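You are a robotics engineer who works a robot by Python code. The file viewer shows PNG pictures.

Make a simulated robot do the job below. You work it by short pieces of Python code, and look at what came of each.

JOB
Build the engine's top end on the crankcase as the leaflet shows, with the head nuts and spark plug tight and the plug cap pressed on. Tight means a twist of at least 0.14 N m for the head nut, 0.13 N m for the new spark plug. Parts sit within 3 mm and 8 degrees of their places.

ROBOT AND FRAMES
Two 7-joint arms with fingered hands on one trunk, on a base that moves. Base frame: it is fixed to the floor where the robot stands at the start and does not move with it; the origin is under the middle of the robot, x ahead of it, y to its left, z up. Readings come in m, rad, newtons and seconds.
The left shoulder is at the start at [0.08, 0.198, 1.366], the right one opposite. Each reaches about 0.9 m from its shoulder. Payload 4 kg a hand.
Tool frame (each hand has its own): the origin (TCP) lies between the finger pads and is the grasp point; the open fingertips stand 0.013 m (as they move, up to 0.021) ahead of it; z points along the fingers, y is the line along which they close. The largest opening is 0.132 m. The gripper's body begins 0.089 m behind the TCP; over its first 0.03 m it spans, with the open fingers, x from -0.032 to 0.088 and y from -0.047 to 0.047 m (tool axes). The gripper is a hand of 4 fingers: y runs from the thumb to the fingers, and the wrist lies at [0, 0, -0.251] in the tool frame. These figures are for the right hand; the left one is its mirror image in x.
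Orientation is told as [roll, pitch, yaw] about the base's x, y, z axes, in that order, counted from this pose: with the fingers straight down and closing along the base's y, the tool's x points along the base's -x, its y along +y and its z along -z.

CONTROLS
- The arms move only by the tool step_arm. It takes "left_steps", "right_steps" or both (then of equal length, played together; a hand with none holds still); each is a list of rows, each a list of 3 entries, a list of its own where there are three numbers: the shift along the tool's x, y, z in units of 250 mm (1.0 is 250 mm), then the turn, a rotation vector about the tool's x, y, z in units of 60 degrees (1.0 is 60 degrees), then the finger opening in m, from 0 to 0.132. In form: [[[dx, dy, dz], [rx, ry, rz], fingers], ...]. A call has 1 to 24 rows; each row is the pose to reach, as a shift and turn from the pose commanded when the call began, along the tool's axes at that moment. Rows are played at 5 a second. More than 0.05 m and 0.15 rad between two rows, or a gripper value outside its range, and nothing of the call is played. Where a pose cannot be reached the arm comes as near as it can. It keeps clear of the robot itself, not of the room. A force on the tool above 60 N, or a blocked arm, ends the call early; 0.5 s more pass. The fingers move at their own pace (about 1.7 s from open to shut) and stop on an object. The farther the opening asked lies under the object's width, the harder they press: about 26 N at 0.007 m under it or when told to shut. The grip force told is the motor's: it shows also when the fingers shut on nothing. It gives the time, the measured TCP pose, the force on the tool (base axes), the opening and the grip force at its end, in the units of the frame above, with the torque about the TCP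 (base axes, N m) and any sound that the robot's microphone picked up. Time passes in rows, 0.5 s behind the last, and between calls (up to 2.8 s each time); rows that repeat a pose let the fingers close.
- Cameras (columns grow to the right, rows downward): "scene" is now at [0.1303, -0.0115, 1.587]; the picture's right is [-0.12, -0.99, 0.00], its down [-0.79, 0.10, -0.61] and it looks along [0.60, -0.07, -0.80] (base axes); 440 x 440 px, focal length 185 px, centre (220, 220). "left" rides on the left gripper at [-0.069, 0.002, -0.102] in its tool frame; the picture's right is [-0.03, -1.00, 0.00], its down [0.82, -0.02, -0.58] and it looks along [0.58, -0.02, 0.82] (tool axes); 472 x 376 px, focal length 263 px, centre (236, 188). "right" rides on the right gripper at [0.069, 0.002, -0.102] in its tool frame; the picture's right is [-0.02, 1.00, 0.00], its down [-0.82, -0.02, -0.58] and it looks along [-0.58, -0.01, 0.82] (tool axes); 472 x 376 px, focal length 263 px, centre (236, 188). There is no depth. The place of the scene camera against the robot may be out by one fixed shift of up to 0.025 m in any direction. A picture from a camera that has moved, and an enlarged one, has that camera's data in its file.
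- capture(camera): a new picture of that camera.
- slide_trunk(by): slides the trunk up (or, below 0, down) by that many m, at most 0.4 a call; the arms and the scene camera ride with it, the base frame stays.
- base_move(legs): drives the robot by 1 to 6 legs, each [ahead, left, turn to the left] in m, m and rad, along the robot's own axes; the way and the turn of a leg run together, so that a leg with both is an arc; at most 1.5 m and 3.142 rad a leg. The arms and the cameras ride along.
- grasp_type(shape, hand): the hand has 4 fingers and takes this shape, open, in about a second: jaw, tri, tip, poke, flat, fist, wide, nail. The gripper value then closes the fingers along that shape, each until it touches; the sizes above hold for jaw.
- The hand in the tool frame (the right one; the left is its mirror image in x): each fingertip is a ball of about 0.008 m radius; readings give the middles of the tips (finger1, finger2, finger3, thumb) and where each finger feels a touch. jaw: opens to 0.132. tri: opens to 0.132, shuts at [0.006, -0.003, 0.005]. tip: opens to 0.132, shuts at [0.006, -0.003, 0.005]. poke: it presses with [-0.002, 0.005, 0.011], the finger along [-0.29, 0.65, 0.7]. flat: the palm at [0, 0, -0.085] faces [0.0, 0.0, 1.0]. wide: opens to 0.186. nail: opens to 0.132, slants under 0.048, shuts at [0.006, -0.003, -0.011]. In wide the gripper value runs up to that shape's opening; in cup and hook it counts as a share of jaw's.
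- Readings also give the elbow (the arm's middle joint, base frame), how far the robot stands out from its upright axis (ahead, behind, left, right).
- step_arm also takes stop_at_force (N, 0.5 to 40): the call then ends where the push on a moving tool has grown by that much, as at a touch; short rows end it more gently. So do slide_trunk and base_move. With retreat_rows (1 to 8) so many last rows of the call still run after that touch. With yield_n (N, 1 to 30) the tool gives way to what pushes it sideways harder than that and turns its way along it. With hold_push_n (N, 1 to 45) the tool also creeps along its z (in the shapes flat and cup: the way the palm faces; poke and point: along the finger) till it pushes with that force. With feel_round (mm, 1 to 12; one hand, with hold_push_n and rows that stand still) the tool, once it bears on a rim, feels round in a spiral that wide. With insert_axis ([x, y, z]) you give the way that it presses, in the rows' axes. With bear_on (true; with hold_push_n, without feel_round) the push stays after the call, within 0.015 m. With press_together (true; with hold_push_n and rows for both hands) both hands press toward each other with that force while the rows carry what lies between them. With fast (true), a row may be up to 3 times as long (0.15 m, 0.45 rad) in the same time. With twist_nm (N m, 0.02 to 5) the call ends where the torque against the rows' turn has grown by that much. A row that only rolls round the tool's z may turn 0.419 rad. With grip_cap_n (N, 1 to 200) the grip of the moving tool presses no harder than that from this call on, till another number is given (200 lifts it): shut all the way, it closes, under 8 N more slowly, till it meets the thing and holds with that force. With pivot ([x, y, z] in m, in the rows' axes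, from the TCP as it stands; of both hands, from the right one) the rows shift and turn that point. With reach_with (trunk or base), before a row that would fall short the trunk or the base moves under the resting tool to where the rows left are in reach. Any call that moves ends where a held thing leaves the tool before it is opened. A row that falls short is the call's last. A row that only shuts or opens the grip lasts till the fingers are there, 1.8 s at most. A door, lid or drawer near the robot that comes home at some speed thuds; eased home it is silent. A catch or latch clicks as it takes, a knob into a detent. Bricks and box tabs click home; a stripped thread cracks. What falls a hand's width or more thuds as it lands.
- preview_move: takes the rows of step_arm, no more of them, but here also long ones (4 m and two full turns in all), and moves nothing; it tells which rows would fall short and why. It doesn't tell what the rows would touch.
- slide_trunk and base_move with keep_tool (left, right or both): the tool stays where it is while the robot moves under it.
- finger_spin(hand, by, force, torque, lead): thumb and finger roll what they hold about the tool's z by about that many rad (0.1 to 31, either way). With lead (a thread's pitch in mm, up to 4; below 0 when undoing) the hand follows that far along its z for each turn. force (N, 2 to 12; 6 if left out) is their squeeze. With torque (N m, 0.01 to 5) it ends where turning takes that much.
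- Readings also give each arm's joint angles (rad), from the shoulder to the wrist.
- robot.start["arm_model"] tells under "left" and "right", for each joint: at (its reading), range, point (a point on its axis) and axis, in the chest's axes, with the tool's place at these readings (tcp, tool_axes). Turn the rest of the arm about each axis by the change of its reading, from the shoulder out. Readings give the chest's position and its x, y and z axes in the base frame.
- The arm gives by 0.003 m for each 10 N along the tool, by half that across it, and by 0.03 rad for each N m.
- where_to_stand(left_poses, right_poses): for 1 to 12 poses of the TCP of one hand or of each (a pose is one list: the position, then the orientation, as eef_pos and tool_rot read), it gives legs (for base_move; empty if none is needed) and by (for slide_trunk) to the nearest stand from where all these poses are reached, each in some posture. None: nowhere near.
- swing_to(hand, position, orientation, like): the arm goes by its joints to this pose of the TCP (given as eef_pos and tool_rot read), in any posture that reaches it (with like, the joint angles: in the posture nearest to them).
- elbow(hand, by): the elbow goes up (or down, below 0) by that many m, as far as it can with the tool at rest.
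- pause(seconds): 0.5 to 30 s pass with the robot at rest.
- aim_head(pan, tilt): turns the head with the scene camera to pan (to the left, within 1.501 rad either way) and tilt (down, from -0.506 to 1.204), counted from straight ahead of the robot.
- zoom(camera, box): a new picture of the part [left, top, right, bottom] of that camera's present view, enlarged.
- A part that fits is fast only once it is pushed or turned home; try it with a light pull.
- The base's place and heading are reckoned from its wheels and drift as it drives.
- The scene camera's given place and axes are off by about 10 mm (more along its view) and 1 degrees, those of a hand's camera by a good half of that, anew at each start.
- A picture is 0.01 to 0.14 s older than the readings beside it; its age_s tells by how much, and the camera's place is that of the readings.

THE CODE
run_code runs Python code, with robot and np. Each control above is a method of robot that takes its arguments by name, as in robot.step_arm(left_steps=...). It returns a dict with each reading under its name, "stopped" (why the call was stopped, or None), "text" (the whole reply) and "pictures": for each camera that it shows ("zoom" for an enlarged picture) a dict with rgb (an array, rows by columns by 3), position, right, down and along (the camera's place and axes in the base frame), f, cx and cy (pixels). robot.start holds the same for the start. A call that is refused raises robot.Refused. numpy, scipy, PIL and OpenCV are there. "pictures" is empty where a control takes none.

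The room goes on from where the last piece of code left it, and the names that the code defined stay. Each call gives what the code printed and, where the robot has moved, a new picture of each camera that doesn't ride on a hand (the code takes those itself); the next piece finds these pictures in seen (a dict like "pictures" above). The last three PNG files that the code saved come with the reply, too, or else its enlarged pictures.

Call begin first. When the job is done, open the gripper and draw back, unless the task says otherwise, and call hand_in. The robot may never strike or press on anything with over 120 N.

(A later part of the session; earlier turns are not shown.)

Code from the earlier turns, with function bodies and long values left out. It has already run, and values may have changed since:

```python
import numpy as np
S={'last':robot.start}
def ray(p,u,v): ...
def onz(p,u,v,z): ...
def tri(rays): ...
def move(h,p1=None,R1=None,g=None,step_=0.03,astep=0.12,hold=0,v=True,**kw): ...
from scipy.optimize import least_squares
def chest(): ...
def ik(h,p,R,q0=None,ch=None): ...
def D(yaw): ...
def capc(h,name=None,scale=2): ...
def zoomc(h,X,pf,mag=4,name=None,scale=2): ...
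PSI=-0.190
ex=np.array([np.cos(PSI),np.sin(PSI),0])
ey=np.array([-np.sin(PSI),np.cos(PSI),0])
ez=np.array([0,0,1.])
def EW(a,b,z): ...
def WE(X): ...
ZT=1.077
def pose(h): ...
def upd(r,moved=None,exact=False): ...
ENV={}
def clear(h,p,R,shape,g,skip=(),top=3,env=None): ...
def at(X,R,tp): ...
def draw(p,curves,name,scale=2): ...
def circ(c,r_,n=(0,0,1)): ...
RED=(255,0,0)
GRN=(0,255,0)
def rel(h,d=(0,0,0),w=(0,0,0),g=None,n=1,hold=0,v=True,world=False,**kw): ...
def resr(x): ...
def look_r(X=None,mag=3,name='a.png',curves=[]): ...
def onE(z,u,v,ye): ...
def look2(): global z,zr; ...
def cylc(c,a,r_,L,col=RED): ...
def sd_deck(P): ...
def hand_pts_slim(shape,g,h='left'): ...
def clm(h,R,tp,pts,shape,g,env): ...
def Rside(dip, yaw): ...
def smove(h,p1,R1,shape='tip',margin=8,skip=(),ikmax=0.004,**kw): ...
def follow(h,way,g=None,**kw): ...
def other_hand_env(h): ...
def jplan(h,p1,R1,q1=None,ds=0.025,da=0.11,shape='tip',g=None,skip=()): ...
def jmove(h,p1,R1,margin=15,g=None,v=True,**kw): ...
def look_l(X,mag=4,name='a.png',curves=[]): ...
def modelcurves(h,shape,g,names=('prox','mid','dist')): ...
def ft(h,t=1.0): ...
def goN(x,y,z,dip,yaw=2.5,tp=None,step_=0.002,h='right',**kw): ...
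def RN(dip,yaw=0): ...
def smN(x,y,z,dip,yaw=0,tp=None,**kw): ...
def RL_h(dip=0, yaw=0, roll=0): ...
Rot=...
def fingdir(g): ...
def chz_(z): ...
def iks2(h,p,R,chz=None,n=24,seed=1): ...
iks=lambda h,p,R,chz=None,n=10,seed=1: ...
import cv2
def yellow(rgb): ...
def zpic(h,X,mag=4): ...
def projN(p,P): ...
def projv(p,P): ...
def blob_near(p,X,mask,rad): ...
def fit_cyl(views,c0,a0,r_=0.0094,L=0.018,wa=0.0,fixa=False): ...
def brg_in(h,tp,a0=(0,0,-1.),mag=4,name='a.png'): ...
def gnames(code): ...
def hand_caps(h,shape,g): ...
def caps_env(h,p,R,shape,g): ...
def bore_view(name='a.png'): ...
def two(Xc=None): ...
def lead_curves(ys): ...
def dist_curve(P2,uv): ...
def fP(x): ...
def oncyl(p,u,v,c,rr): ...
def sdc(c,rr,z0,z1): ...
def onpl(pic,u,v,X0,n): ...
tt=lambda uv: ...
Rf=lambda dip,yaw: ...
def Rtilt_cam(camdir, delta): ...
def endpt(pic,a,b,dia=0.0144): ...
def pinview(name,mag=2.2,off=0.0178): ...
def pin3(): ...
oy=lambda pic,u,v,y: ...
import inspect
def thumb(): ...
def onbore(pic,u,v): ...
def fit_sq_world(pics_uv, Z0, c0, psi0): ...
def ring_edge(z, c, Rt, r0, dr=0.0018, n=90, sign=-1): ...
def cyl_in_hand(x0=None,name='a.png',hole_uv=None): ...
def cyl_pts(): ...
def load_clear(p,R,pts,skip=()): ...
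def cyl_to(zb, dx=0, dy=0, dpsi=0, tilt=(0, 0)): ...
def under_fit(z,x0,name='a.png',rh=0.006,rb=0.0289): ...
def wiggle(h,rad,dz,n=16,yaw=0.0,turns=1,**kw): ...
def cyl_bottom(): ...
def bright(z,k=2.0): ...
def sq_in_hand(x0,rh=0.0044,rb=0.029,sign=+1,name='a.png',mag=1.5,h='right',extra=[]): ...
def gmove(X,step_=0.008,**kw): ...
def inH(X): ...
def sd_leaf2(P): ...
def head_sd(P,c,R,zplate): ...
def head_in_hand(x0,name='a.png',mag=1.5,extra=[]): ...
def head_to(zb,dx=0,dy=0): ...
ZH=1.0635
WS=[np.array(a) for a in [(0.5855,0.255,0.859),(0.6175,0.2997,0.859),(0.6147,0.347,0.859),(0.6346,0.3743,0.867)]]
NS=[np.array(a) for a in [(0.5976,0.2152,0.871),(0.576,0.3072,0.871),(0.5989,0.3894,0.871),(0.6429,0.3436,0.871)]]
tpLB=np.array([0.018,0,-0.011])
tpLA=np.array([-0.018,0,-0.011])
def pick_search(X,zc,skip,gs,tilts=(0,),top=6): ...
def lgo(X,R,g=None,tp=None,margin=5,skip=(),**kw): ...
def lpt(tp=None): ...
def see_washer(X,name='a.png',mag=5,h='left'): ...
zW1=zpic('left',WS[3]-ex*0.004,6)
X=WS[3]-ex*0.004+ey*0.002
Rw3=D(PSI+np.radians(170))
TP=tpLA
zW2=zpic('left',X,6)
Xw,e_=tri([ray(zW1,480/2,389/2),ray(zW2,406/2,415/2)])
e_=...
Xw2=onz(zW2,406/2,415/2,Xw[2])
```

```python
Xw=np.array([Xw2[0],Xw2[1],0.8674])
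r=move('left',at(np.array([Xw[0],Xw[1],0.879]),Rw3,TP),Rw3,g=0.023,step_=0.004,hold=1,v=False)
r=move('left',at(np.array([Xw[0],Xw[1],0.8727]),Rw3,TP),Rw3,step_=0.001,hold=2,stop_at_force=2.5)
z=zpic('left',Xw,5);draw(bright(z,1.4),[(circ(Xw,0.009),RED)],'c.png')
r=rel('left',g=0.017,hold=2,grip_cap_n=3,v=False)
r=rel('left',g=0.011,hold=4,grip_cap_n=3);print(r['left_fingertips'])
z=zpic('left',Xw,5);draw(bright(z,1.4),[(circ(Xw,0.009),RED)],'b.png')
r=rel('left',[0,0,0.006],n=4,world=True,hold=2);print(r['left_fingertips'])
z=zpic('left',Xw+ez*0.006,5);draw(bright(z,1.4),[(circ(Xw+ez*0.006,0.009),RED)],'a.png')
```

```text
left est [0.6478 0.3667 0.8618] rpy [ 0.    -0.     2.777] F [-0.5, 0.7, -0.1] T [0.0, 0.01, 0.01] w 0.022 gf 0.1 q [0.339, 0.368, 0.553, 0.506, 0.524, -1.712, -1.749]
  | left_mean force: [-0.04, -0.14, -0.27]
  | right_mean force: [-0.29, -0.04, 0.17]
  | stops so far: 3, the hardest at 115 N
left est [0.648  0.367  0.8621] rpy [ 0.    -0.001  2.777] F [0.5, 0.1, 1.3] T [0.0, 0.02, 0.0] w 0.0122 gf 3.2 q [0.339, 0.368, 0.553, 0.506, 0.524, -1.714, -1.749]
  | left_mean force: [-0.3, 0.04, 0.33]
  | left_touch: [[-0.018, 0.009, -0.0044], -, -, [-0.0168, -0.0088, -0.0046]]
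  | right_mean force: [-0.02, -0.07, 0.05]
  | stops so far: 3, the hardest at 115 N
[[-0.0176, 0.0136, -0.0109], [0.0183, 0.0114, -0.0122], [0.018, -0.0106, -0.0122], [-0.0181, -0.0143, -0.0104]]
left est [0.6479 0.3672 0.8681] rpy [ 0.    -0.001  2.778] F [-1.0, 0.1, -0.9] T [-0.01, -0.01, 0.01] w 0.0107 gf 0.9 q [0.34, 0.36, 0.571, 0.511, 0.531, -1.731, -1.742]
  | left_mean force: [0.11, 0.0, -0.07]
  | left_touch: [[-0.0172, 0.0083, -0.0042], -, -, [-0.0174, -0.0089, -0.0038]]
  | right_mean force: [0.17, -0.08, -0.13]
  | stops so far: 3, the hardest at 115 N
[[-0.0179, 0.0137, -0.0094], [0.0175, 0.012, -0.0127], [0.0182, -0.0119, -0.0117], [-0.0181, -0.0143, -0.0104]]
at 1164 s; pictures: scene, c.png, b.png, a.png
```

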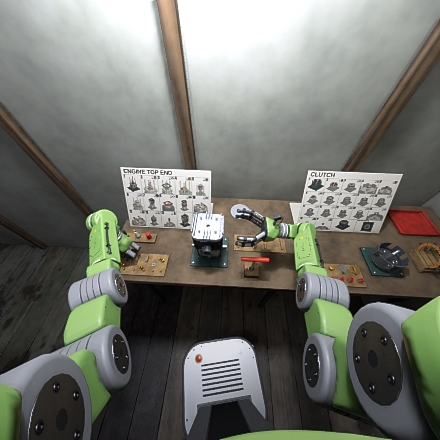

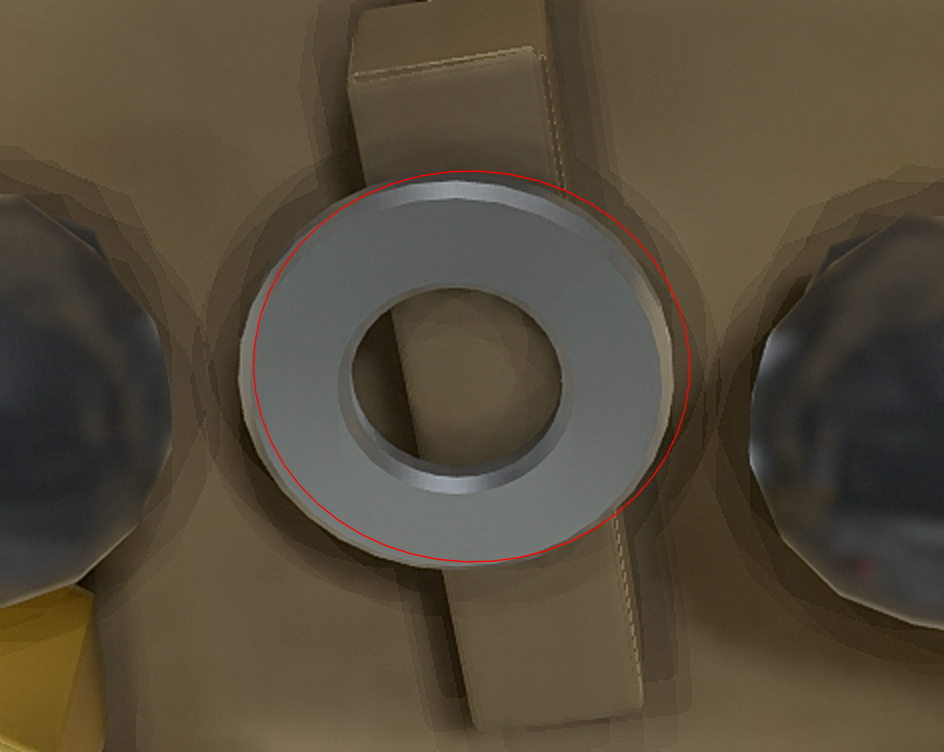

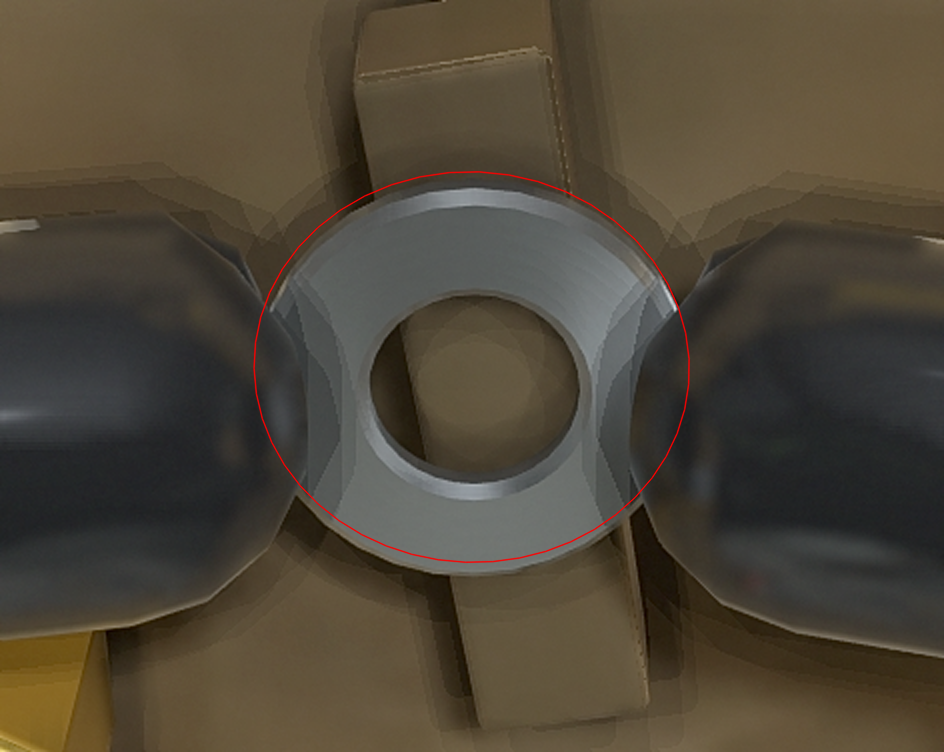

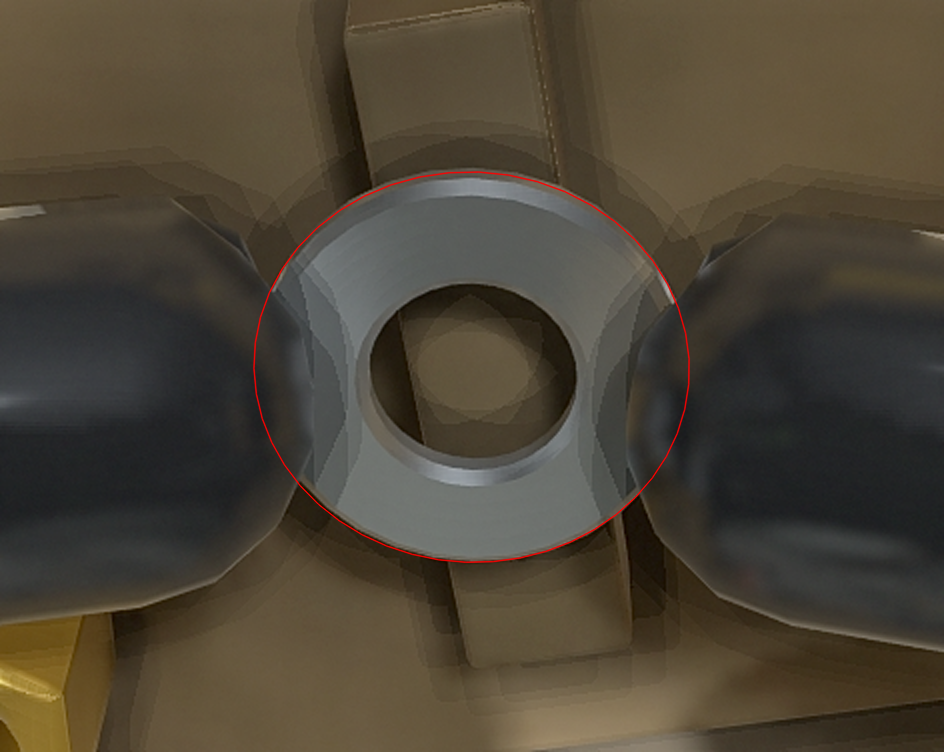

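```python
def washer_in_hand(x0=None,name='a.png',tp=None,mag=5,extra=[]):
    tp=TP if tp is None else tp
    pf=capc('left');x=np.array([tp[0],0,-0.0045,0,0]) if x0 is None else np.array(x0)
    z=zoomc('left',pf['tcp']+pf['Rt']@x[:3],pf,mag)
    im=np.asarray(z['rgb']).astype(np.float32);im=cv2.GaussianBlur(im,(0,0),0.8)
    zz=dict(z);zz['rgb']=np.repeat((np.clip(im[...,2]/(im[...,0]+3),0.4,1.0)*250)[...,None],3,2)
    for dr in (0.002,0.001):
        Rg=z['Rt']@Rot.from_rotvec([x[3],x[4],0]).as_matrix();c=z['tcp']+z['Rt']@x[:3]
        E=[(0.0044,ring_edge(zz,c,Rg,0.0044,dr,48,+1))]
        def res(x):
            Rg=z['Rt']@Rot.from_rotvec([x[3],x[4],0]).as_matrix();c=z['tcp']+z['Rt']@x[:3];o=[]
            for r_,uv in E:
                P=np.array([onpl(z,u,v,c,Rg[:,2]) for u,v in uv]);o.append((np.linalg.norm(P-c,axis=1)-r_)*1000)
            return np.concatenate(o+[x[3:5]*5,[(x[2]+0.0035)*300]])
        s=least_squares(res,x,x_scale=1e-3,loss='cauchy',f_scale=0.15);x=s.x
    Rg=z['Rt']@Rot.from_rotvec([x[3],x[4],0]).as_matrix();c=z['tcp']+z['Rt']@x[:3]
    print('washer in hand',np.round(x,4),len(E[0][1]),np.round(np.median(np.abs(s.fun)),2),'E',np.round(WE(c),4))
    if name: draw(bright(z,1.4),[(circ(c,0.0044,Rg[:,2]),RED),(circ(c,0.009,Rg[:,2]),RED)]+extra,name)
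    return x
for k in range(2):
    r=robot.pause(seconds=2.5);upd(r);print(r['left_gripper_width'],r['left_grip_force'],r.get('left_touch'))
    gw=washer_in_hand(name='ab'[k]+'.png')
```

```text
0.0108 1.0 [[-0.0172, 0.0087, -0.0038], None, None, [-0.0165, -0.0092, -0.0042]]
washer in hand [-0.0161  0.001  -0.0015  0.0168 -0.1107] 48 0.02 E [-0.0626  0.3728  0.8695]
0.0107 0.4 [[-0.0177, 0.0088, -0.0033], None, None, [-0.0169, -0.0091, -0.0035]]
washer in hand [-0.0163  0.0011 -0.0014  0.0167 -0.118 ] 48 0.02 E [-0.0627  0.3728  0.8692]
at 1169 s; pictures: scene, a.png, b.png
```

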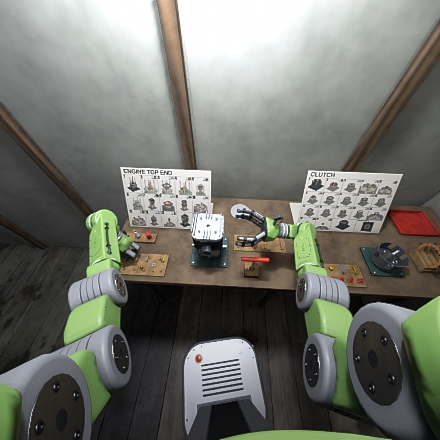

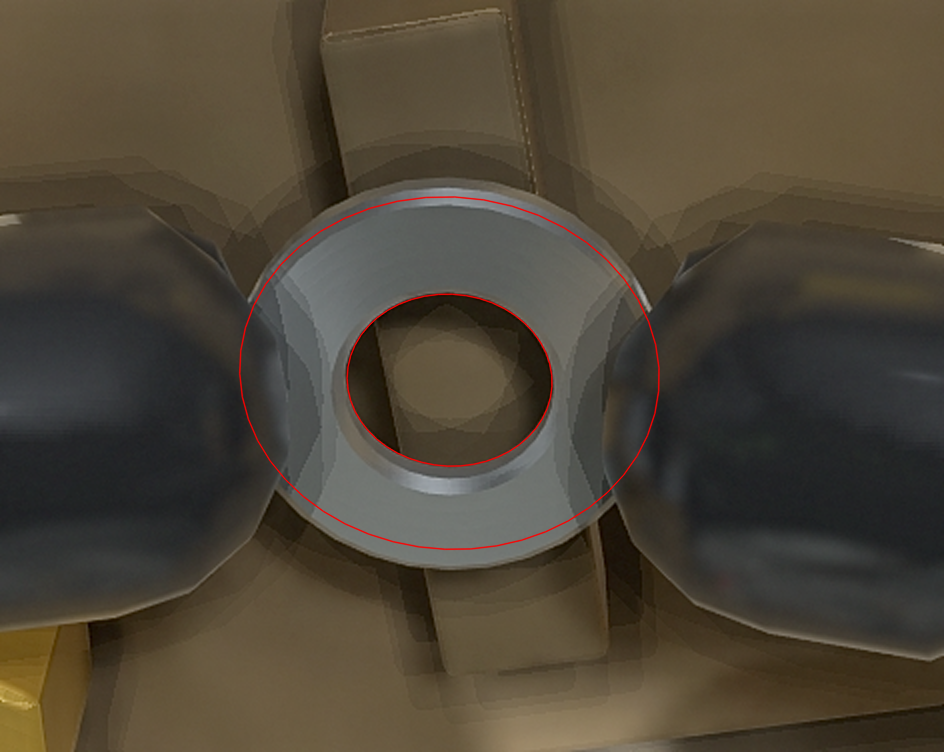

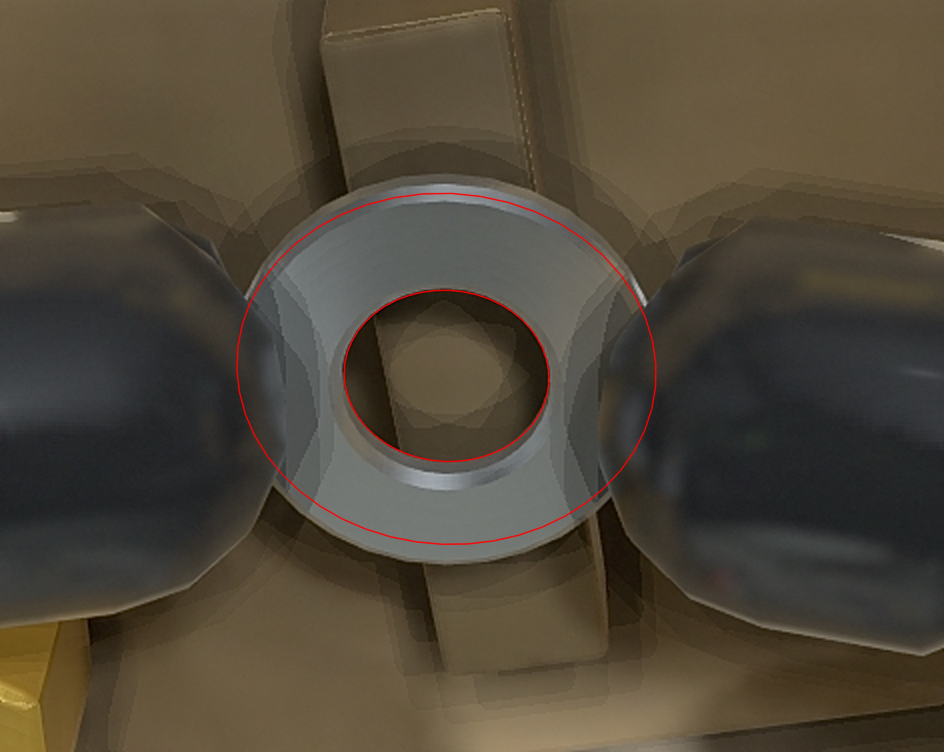

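```python
def Rplace(yaw,tl,pair='A'): return D(PSI+np.radians(yaw))@Rot.from_rotvec([0,np.radians(tl)*(1 if pair=='A' else -1),0]).as_matrix()
SP={'FL':(-0.031,0.031),'BL':(0.031,0.031),'BR':(0.031,-0.031),'FR':(-0.031,-0.031)}
tW=np.array([-0.0175,0.0005,-0.0035])
for s_,yaw in (('FL',270),('BL',270),('FR',90),('BR',90)):
    for tl in (6,9,12):
        R_=Rplace(yaw,tl);p_=at(EW(*SP[s_],ZT-0.002),R_,tW)
        print(s_,tl,clear('left',p_,R_,'nail',0.011,('stud'+s_,),2),clear('left',p_,R_,'nail',0.024,('stud'+s_,),1),[(np.round(q,2).tolist(),c_[0]) for q,c_ in iks('left',p_+ez*0.02,R_)][:1])
```

```text
FL 6 [(1.0, 'headE', 'dist'), (17.9, 'studBL', 'mid')] [(1.0, 'headE', 'dist')] [([-0.38, -0.01, 1.6, 0.25, 0.78, -2.37, 1.05], 190)]
FL 9 [(1.8, 'headE', 'dist'), (17.9, 'studBL', 'mid')] [(1.8, 'headE', 'dist')] [([-0.41, 0.0, 1.58, 0.26, 0.74, -2.39, 1.08], 188)]
FL 12 [(2.8, 'headE', 'dist'), (17.9, 'studBL', 'mid')] [(2.8, 'headE', 'dist')] [([-0.44, 0.02, 1.56, 0.26, 0.71, -2.42, 1.11], 187)]
BL 6 [(1.0, 'headE', 'dist'), (17.1, 'studFL', 'mid')] [(1.0, 'headE', 'dist')] [([-0.36, 0.36, 1.28, 0.14, 0.71, -2.26, 0.96], 172)]
BL 9 [(1.8, 'headE', 'dist'), (17.1, 'studFL', 'mid')] [(1.8, 'headE', 'dist')] [([-0.38, 0.37, 1.26, 0.15, 0.67, -2.28, 0.99], 171)]
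BL 12 [(2.8, 'headE', 'dist'), (17.1, 'studFL', 'mid')] [(2.8, 'headE', 'dist')] [([-0.41, 0.38, 1.24, 0.15, 0.63, -2.29, 1.01], 171)]
FR 6 [(1.0, 'headE', 'dist'), (17.1, 'studBR', 'mid')] [(1.0, 'headE', 'dist')] [([-0.47, 0.08, 1.28, 0.61, 1.11, -2.52, -1.81], 173)]
FR 9 [(1.8, 'headE', 'dist'), (17.1, 'studBR', 'mid')] [(1.8, 'headE', 'dist')] [([-0.45, 0.06, 1.29, 0.62, 1.15, -2.5, -1.83], 172)]
FR 12 [(2.8, 'headE', 'dist'), (17.1, 'studBR', 'mid')] [(2.8, 'headE', 'dist')] [([-0.42, 0.05, 1.3, 0.64, 1.19, -2.48, -1.85], 175)]
BR 6 [(1.0, 'headE', 'dist'), (17.9, 'studFR', 'mid')] [(1.0, 'headE', 'dist')] [([-0.44, 0.42, 0.99, 0.49, 1.01, -2.39, -1.95], 156)]
BR 9 [(1.8, 'headE', 'dist'), (17.9, 'studFR', 'mid')] [(1.8, 'headE', 'dist')] [([-0.42, 0.4, 1.0, 0.5, 1.05, -2.38, -1.97], 154)]
BR 12 [(2.8, 'headE', 'dist'), (17.9, 'studFR', 'mid')] [(2.8, 'headE', 'dist')] [([-0.4, 0.38, 1.01, 0.51, 1.1, -2.36, -1.99], 153)]
at 1169 s; pictures: none, as the robot has not moved
```

```python
def wgo(X,R,step_=0.012,margin=5,skip=(),**kw):
    r=smove('left',at(X,R,tW),R,'nail',margin=margin,skip=skip,step_=step_,astep=0.08,v=False,**kw)
    print(np.round(WE(lpt(tW)),4),r['left_gripper_width'],r['left_grip_force'],r.get('left_touch'));return r
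p,R=pose('left');X0=lpt(tW)
wgo(X0+ez*0.04,R,0.008,margin=0,skip=('w3','rail2'))
wgo(EW(-0.04,0.17,0.93),D(PSI+np.radians(220)))
Rp=Rplace(270,11)
wgo(EW(-0.031,0.15,1.10),Rp)
wgo(EW(-0.031,0.031,1.10),Rp)
wgo(EW(-0.031,0.031,ZT+0.008),Rp,0.005,hold=1)
Xs=EW(-0.031,0.031,ZT)
zA=zpic('left',Xs+ez*0.004,5);draw(bright(zA,1.3),[(circ(Xs,0.003),GRN),(circ(lpt(tW),0.009,Rp[:,2]),RED)],'a.png')
zR=zpic('right',Xs+ez*0.004,8);draw(bright(zR,1.5),[(circ(Xs,0.003),GRN),(circ(lpt(tW),0.009,Rp[:,2]),RED)],'b.png')
```

```text
[-0.0642  0.3733  0.9111] 0.0107 0.1 [[-0.017, 0.0098, -0.0033], None, None, [-0.0165, -0.008, -0.0029]]
[-0.0395  0.1707  0.9303] 0.0107 0.4 [[-0.0179, 0.009, -0.0027], None, None, [-0.017, -0.0074, -0.0029]]
[-0.0314  0.1492  1.0996] 0.0112 0.3 [[-0.0171, 0.009, -0.0031], None, None, [-0.0167, -0.0091, -0.0028]]
[-0.0311  0.032   1.1009] 0.0112 0.5 [[-0.0168, 0.0099, -0.0045], None, None, [-0.0174, -0.0088, -0.0029]]
[-0.0307  0.0312  1.0847] 0.0112 0.8 [[-0.0166, 0.0089, -0.0029], None, None, [-0.0168, -0.009, -0.0021]]
at 1183 s; pictures: scene, a.png, b.png
```

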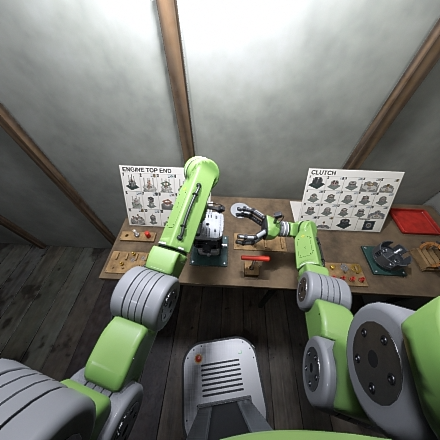

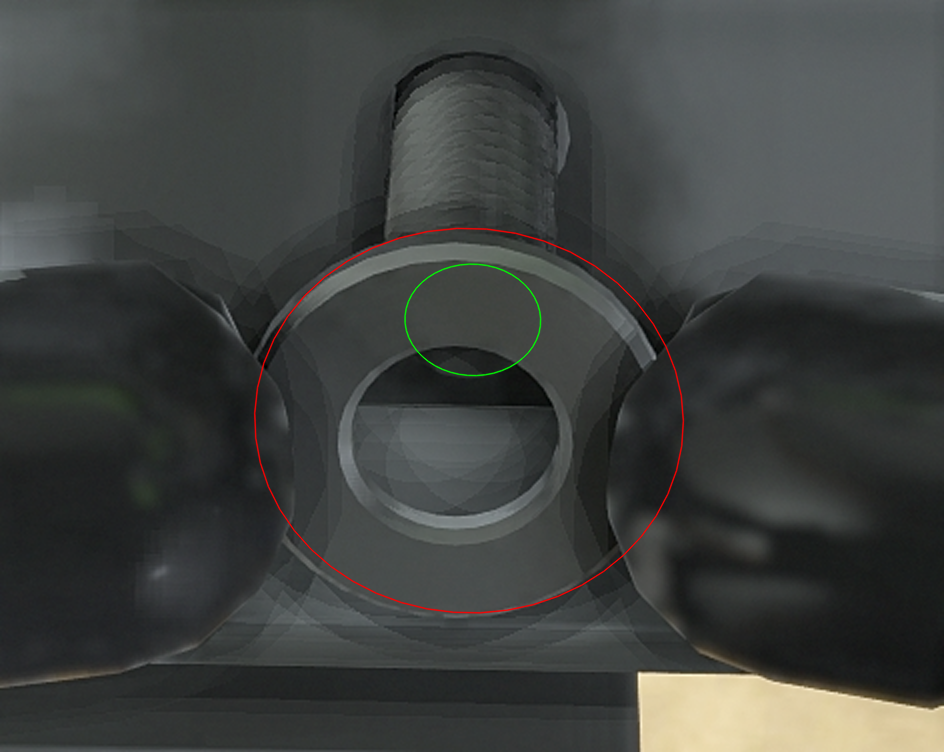

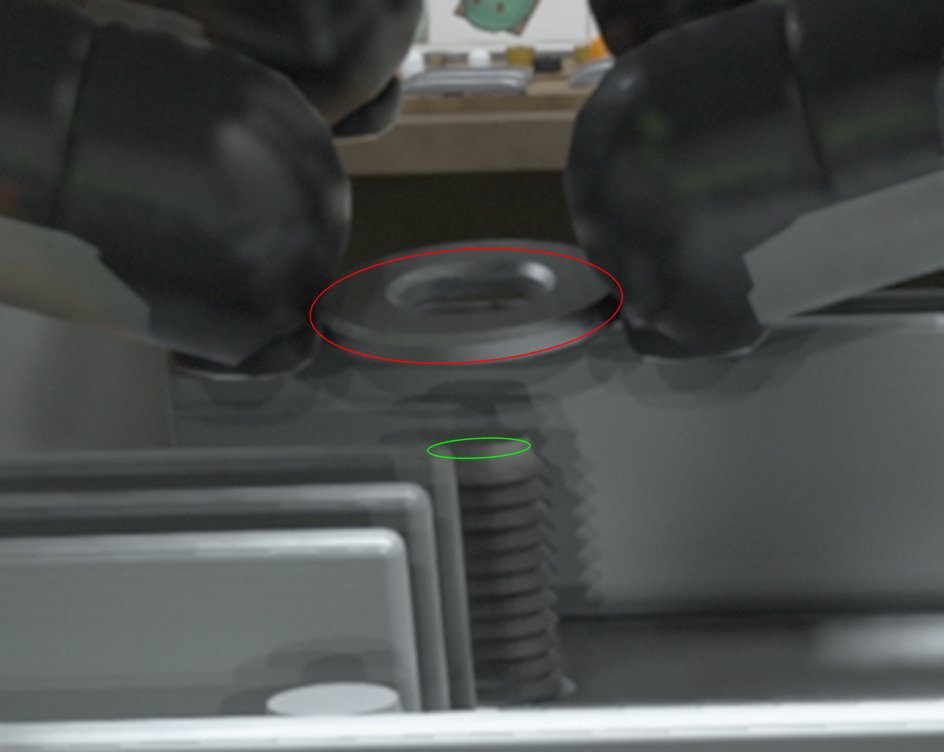

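```python
Y,e_=tri([ray(zA,456/2,443/2),ray(zR,471/2,284/2)]);print('washer top centre',WE(Y),e_)
Yl=onz(zA,456/2,443/2,Y[2]);print(WE(Yl))
print('stud base',WE(onz(zA,476/2,135/2,ZH)),'stud top R',WE(onpl(zR,480/2,447/2,Xs,ey)))
p,R=pose('left');print('in tool',R.T@(Yl-p))
```

```text
washer top centre [-0.0305  0.0306  1.0861] [8.039352590675544e-05, 8.03935259065869e-05]
[-0.0304  0.0306  1.0861]
stud base [-0.031   0.03    1.0635] stud top R [-0.0309  0.031   1.0771]
in tool [-0.0175  0.001  -0.0046]
at 1183 s; pictures: none, as the robot has not moved
```

```python
tW=np.array([-0.0175,0.001,-0.0046])   # washer top centre in the tool
p,R=pose('left')
r=move('left',p-ex*0.0005+ey*0.0001-ez*0.004,R,step_=0.002,hold=1,v=False)
p,R=pose('left')
r=move('left',p-ez*0.0055,R,step_=0.0007,hold=2,stop_at_force=2.5)
print(WE(lpt(tW)))
zA=zpic('left',Xs,5);draw(bright(zA,1.3),[(circ(Xs,0.003),GRN),(circ(lpt(tW),0.009,Rp[:,2]),RED)],'a.png')
zR=zpic('right',Xs,8);draw(bright(zR,1.5),[(circ(Xs,0.003),GRN),(circ(lpt(tW),0.009,Rp[:,2]),RED)],'b.png')
```

```text
left est [0.6013 0.0483 1.0754] rpy [ 0.003  0.193 -1.761] F [-0.2, -0.5, -0.6] T [0.0, 0.02, 0.02] w 0.0108 gf 0.7 q [-0.428, -0.016, 1.508, 0.379, 0.747, -2.45, 1.126]
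  | left_mean force: [0.5, 0.22, -0.1]
  | left_touch: [[-0.0167, 0.0104, -0.0026], -, -, [-0.017, -0.0078, -0.0033]]
  | right_mean force: [-0.46, -0.07, 0.13]
  | stops so far: 3, the hardest at 115 N
[-0.0311  0.0307  1.0766]
at 1186 s; pictures: scene, a.png, b.png
```

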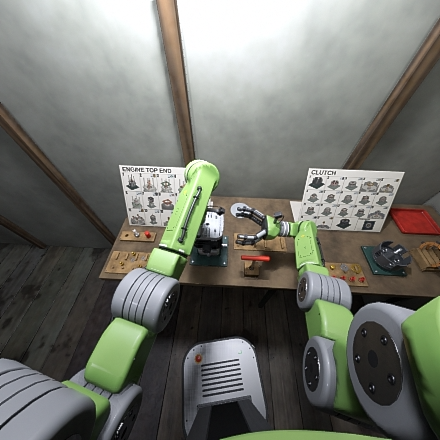

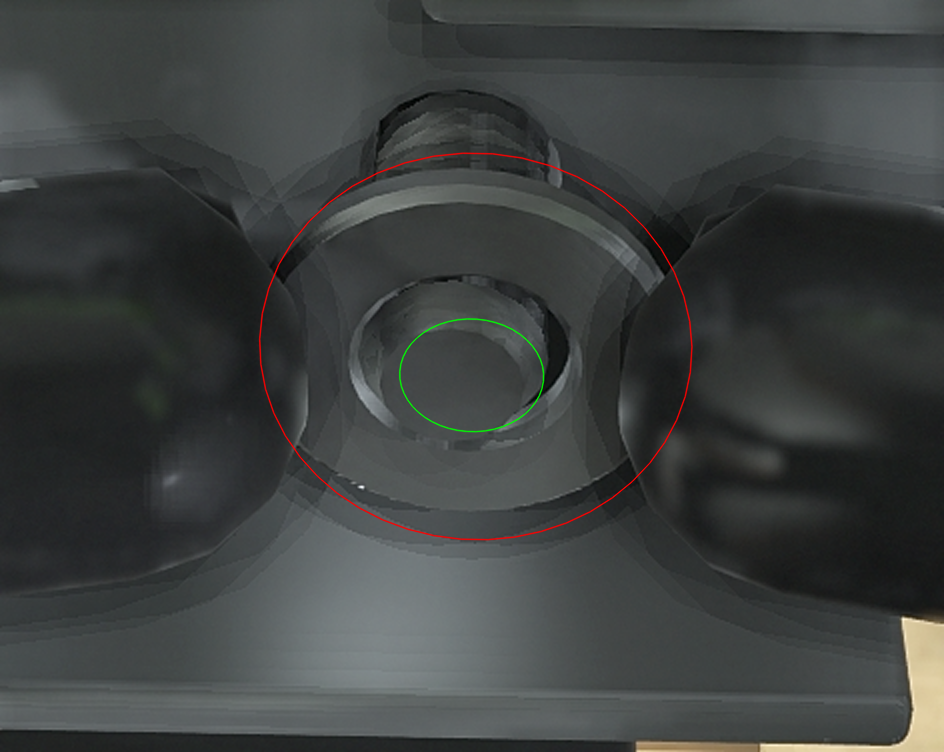

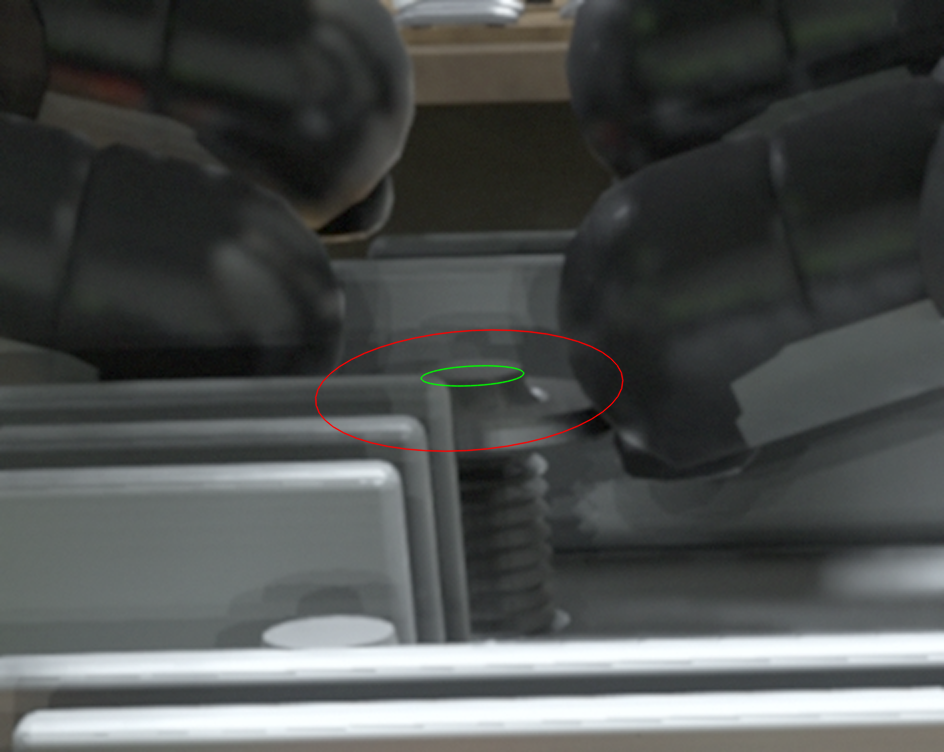

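```python
r=rel('left',g=0.024,hold=3)
r=rel('left',[0,0,0.03],n=4,world=True,hold=1,v=False)
zA=zpic('left',EW(-0.031,0.031,ZH+0.004),5);draw(bright(zA,1.3),[(circ(EW(-0.031,0.031,ZH+0.002),0.009),RED)],'a.png')
```

```text
left est [0.6011 0.0481 1.0753] rpy [ 0.003  0.193 -1.761] F [-0.7, -0.2, 0.5] T [0.0, -0.02, -0.04] w 0.0234 gf 0.0 q [-0.428, -0.016, 1.508, 0.379, 0.747, -2.45, 1.126]
  | left_mean force: [-0.17, -0.02, -0.18]
  | right_mean force: [0.07, 0.07, -0.15]
  | stops so far: 3, the hardest at 115 N
at 1189 s; pictures: scene, a.png
```

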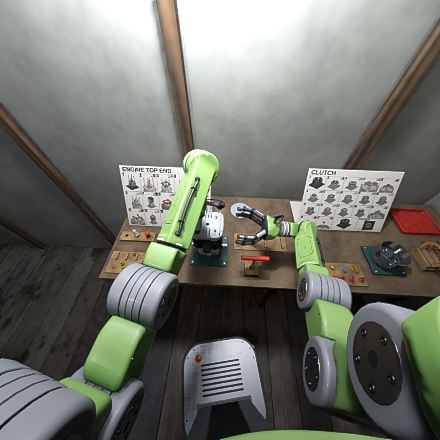

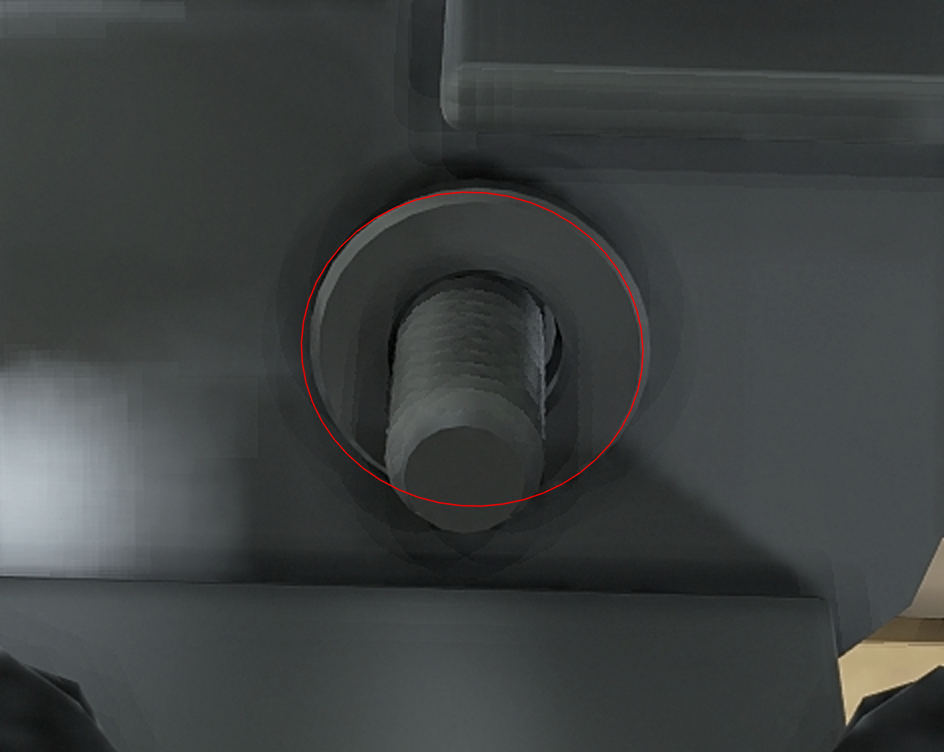

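```python
del ENV['w3']
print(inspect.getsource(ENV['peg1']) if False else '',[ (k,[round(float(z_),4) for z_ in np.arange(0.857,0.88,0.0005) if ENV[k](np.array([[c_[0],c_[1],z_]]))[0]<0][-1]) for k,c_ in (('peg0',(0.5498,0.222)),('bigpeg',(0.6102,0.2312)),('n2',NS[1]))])
def pick_search2(X,zc,skip,gs,tilts=(0,),top=5):
    out=[];keys=[k for k in ENV if k not in skip and k.startswith(('n','w','peg','big','rail','block')) and k!='wrench'];env={k:ENV[k] for k in keys}
    for yaw in np.arange(0,360,2.5):
        for tl in tilts:
            R=Rplace(yaw,tl);p=at(np.array([X[0],X[1],zc+0.005*np.sin(np.radians(tl))]),R,tpLA)
            c=min(clear('left',p,R,'nail',g,(),1,env)[0] for g in gs)
            out.append((c[0],yaw,tl,c[1:]))
    out.sort(key=lambda a:-a[0]);return out[:top]
for i in range(3):
    for tl in (0,10):
        print(i,tl,pick_search2(WS[i],0.857+0.0085,('w%d'%i,),(0.017,0.011),(tl,),4))
```

```text
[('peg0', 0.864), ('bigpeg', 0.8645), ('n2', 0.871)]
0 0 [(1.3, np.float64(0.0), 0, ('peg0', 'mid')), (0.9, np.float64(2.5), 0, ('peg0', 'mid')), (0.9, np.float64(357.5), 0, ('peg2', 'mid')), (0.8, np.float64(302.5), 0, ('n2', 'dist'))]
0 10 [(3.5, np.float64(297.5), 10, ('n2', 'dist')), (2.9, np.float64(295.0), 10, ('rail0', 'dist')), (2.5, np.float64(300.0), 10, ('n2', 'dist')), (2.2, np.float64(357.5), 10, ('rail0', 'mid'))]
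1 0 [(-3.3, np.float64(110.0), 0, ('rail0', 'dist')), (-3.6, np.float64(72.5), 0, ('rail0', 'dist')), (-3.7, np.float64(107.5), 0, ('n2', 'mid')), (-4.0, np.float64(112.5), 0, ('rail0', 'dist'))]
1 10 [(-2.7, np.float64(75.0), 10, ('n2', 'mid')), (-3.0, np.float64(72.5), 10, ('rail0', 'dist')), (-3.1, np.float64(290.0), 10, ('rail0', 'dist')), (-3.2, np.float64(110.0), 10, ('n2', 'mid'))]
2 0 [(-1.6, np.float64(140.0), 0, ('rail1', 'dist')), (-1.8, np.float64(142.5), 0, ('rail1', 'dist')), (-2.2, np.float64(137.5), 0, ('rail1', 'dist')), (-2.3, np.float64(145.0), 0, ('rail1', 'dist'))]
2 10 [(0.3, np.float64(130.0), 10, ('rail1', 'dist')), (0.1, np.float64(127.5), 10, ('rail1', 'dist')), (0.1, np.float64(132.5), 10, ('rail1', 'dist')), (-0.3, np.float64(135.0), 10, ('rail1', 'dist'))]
at 1189 s; pictures: none, as the robot has not moved
```

```python
ENV['wFL']=sdc(EW(-0.031,0.031,0),0.009,ZH,ZH+0.002)
r=lgo(EW(-0.04,0.16,1.11),Rp,tp=tpLA,g=0.03,v=False)
Rw=Rplace(297.5,9);TP=tpLA
r=lgo(WS[0]+ez*0.07,Rw,tp=TP,g=0.026,v=False)
r=lgo(WS[0]+ez*0.028,Rw,tp=TP,g=0.026,hold=1,step_=0.015)
WS[0]=see_washer(WS[0],mag=4)
```

```text
left est [0.5797 0.2737 0.8793] rpy [ 0.002  0.16  -1.281] F [-1.1, 0.5, -0.5] T [0.03, -0.01, 0.01] w 0.028 gf 0.1 q [0.087, -0.192, 1.11, 0.661, 0.48, -1.96, 0.843]
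  | stops so far: 3, the hardest at 115 N
washer [-0.0861  0.2496  0.859 ] 60 0.04
at 1193 s; pictures: scene, a.png
```

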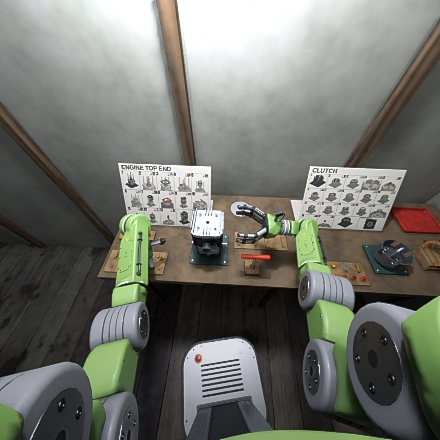

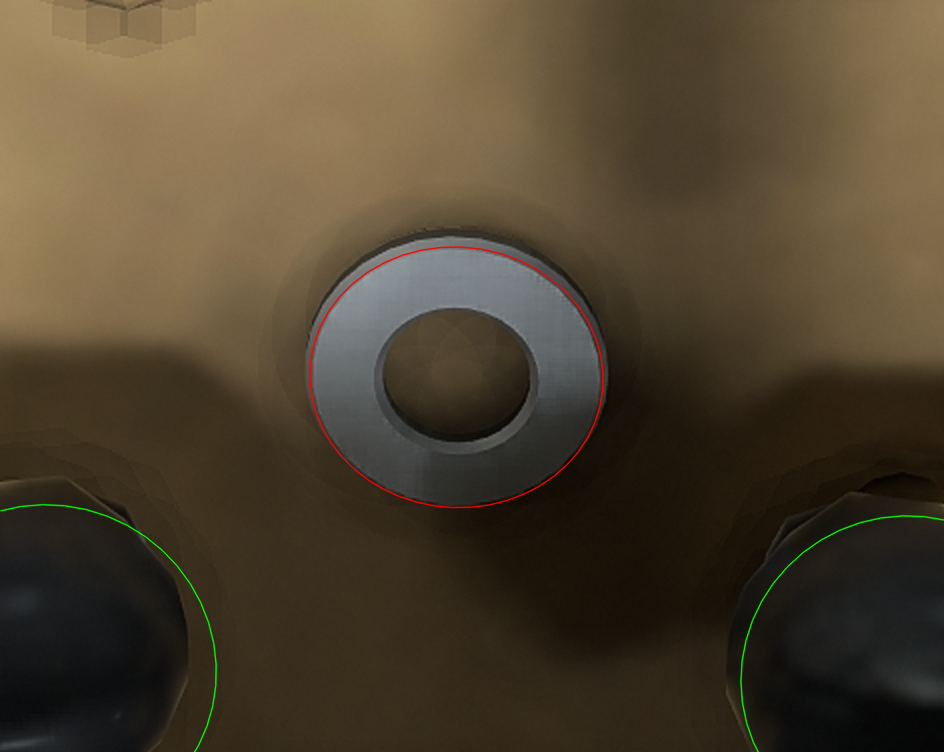

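```python
tN=np.array([-0.018,0.001,-0.0037])
def pick_washer(i,Rw,g0=0.019,gc=0.011,press=0.0004):
    X=WS[i].copy();X[2]=0.858
    r=move('left',at(X+ez*0.007,Rw,tN),Rw,g=g0,step_=0.006,hold=2,v=False)
    WS[i]=see_washer(WS[i],None);X=WS[i].copy();X[2]=0.858
    r=move('left',at(X+ez*0.004,Rw,tN),Rw,step_=0.002,hold=1,v=False)
    r=move('left',at(X-ez*0.003,Rw,tN),Rw,step_=0.0005,hold=1,stop_at_force=2.2)
    if press: r=rel('left',[0,0,-press],world=True,hold=2,v=False)
    ft('left',0.6);print(WE(lpt(tN)))
    z=zpic('left',WS[i],5);draw(bright(z,1.4),[(circ(WS[i],0.009),RED)],'c.png')
    r=rel('left',g=0.015,hold=2,grip_cap_n=3,v=False)
    r=rel('left',g=gc,hold=4,grip_cap_n=3);print(r['left_fingertips'])
    z=zpic('left',WS[i],5);draw(bright(z,1.4),[(circ(WS[i],0.009),RED)],'b.png')
    r=rel('left',[0,0,0.007],n=4,world=True,hold=2);print(r['left_fingertips'])
    z=zpic('left',lpt(tW),5);draw(bright(z,1.4),[(circ(lpt(tW),0.009,Rw[:,2]),RED)],'a.png')
pick_washer(0,Rw)
```

```text
washer [-0.0868  0.2499  0.859 ] 60 0.08
left est [0.5788 0.2718 0.8588] rpy [-0.001  0.154 -1.282] F [-0.5, -0.8, 0.7] T [0.0, -0.03, 0.01] w 0.0188 gf 0.2 q [0.091, -0.164, 1.049, 0.642, 0.456, -1.892, 0.813]
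STOPPED: stopped in row 8 (left hand): the force on the tool changed by as much as was asked; the commanded pose now lies on the row's line, as far along as the tool got
  | stops so far: 3, the hardest at 115 N
  | stopped in row 8 (left hand): the force on the tool changed by as much as was asked; the commanded pose now lies on the row's line, as far along as the tool got
F [-0.4   0.16  1.04] tau [0.0, -0.01, -0.02] pos [-0.0964  0.2638  0.8585] rot [-0.001, 0.154, -1.282] w 0.0195 gf 0.0
  tips [[-0.0177, 0.018, -0.0118], [0.0178, 0.0173, -0.0107], [0.0184, -0.0179, -0.0108], [-0.018, -0.0179, -0.0112]] [('left_touch', [[-0.0231, 0.0127, -0.003], None, None, [-0.0226, -0.0126, -0.0033]])]
[-0.0871  0.2481  0.8594]
left est [0.579  0.2725 0.8583] rpy [-0.001  0.154 -1.282] F [0.0, -0.7, 2.4] T [-0.01, -0.01, -0.03] w 0.0109 gf 0.0 q [0.091, -0.162, 1.047, 0.642, 0.456, -1.892, 0.812]
  | left_mean force: [-0.24, -0.19, 1.2]
  | left_touch: [[-0.0172, 0.0078, -0.0032], -, -, [-0.0212, -0.0103, -0.0032]]
  | right_mean force: [-0.12, 0.04, -0.11]
  | stops so far: 3, the hardest at 115 N
[[-0.0177, 0.0142, -0.011], [0.0181, 0.0115, -0.0126], [0.0181, -0.0122, -0.0111], [-0.018, -0.0137, -0.0109]]
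left est [0.579  0.2723 0.8649] rpy [-0.001  0.154 -1.282] F [0.0, -0.4, -0.6] T [-0.03, -0.01, 0.04] w 0.0108 gf 0.3 q [0.089, -0.173, 1.068, 0.648, 0.464, -1.911, 0.82]
  | left_mean force: [0.11, -0.21, 0.37]
  | left_touch: [[-0.017, 0.0088, -0.0036], -, -, [-0.0175, -0.0089, -0.0021]]
  | right_mean force: [-0.63, 0.22, 0.03]
  | stops so far: 3, the hardest at 115 N
[[-0.0177, 0.0142, -0.011], [0.0181, 0.0115, -0.0126], [0.0177, -0.0128, -0.0111], [-0.0179, -0.0144, -0.0098]]
at 1202 s; pictures: scene, c.png, b.png, a.png
```

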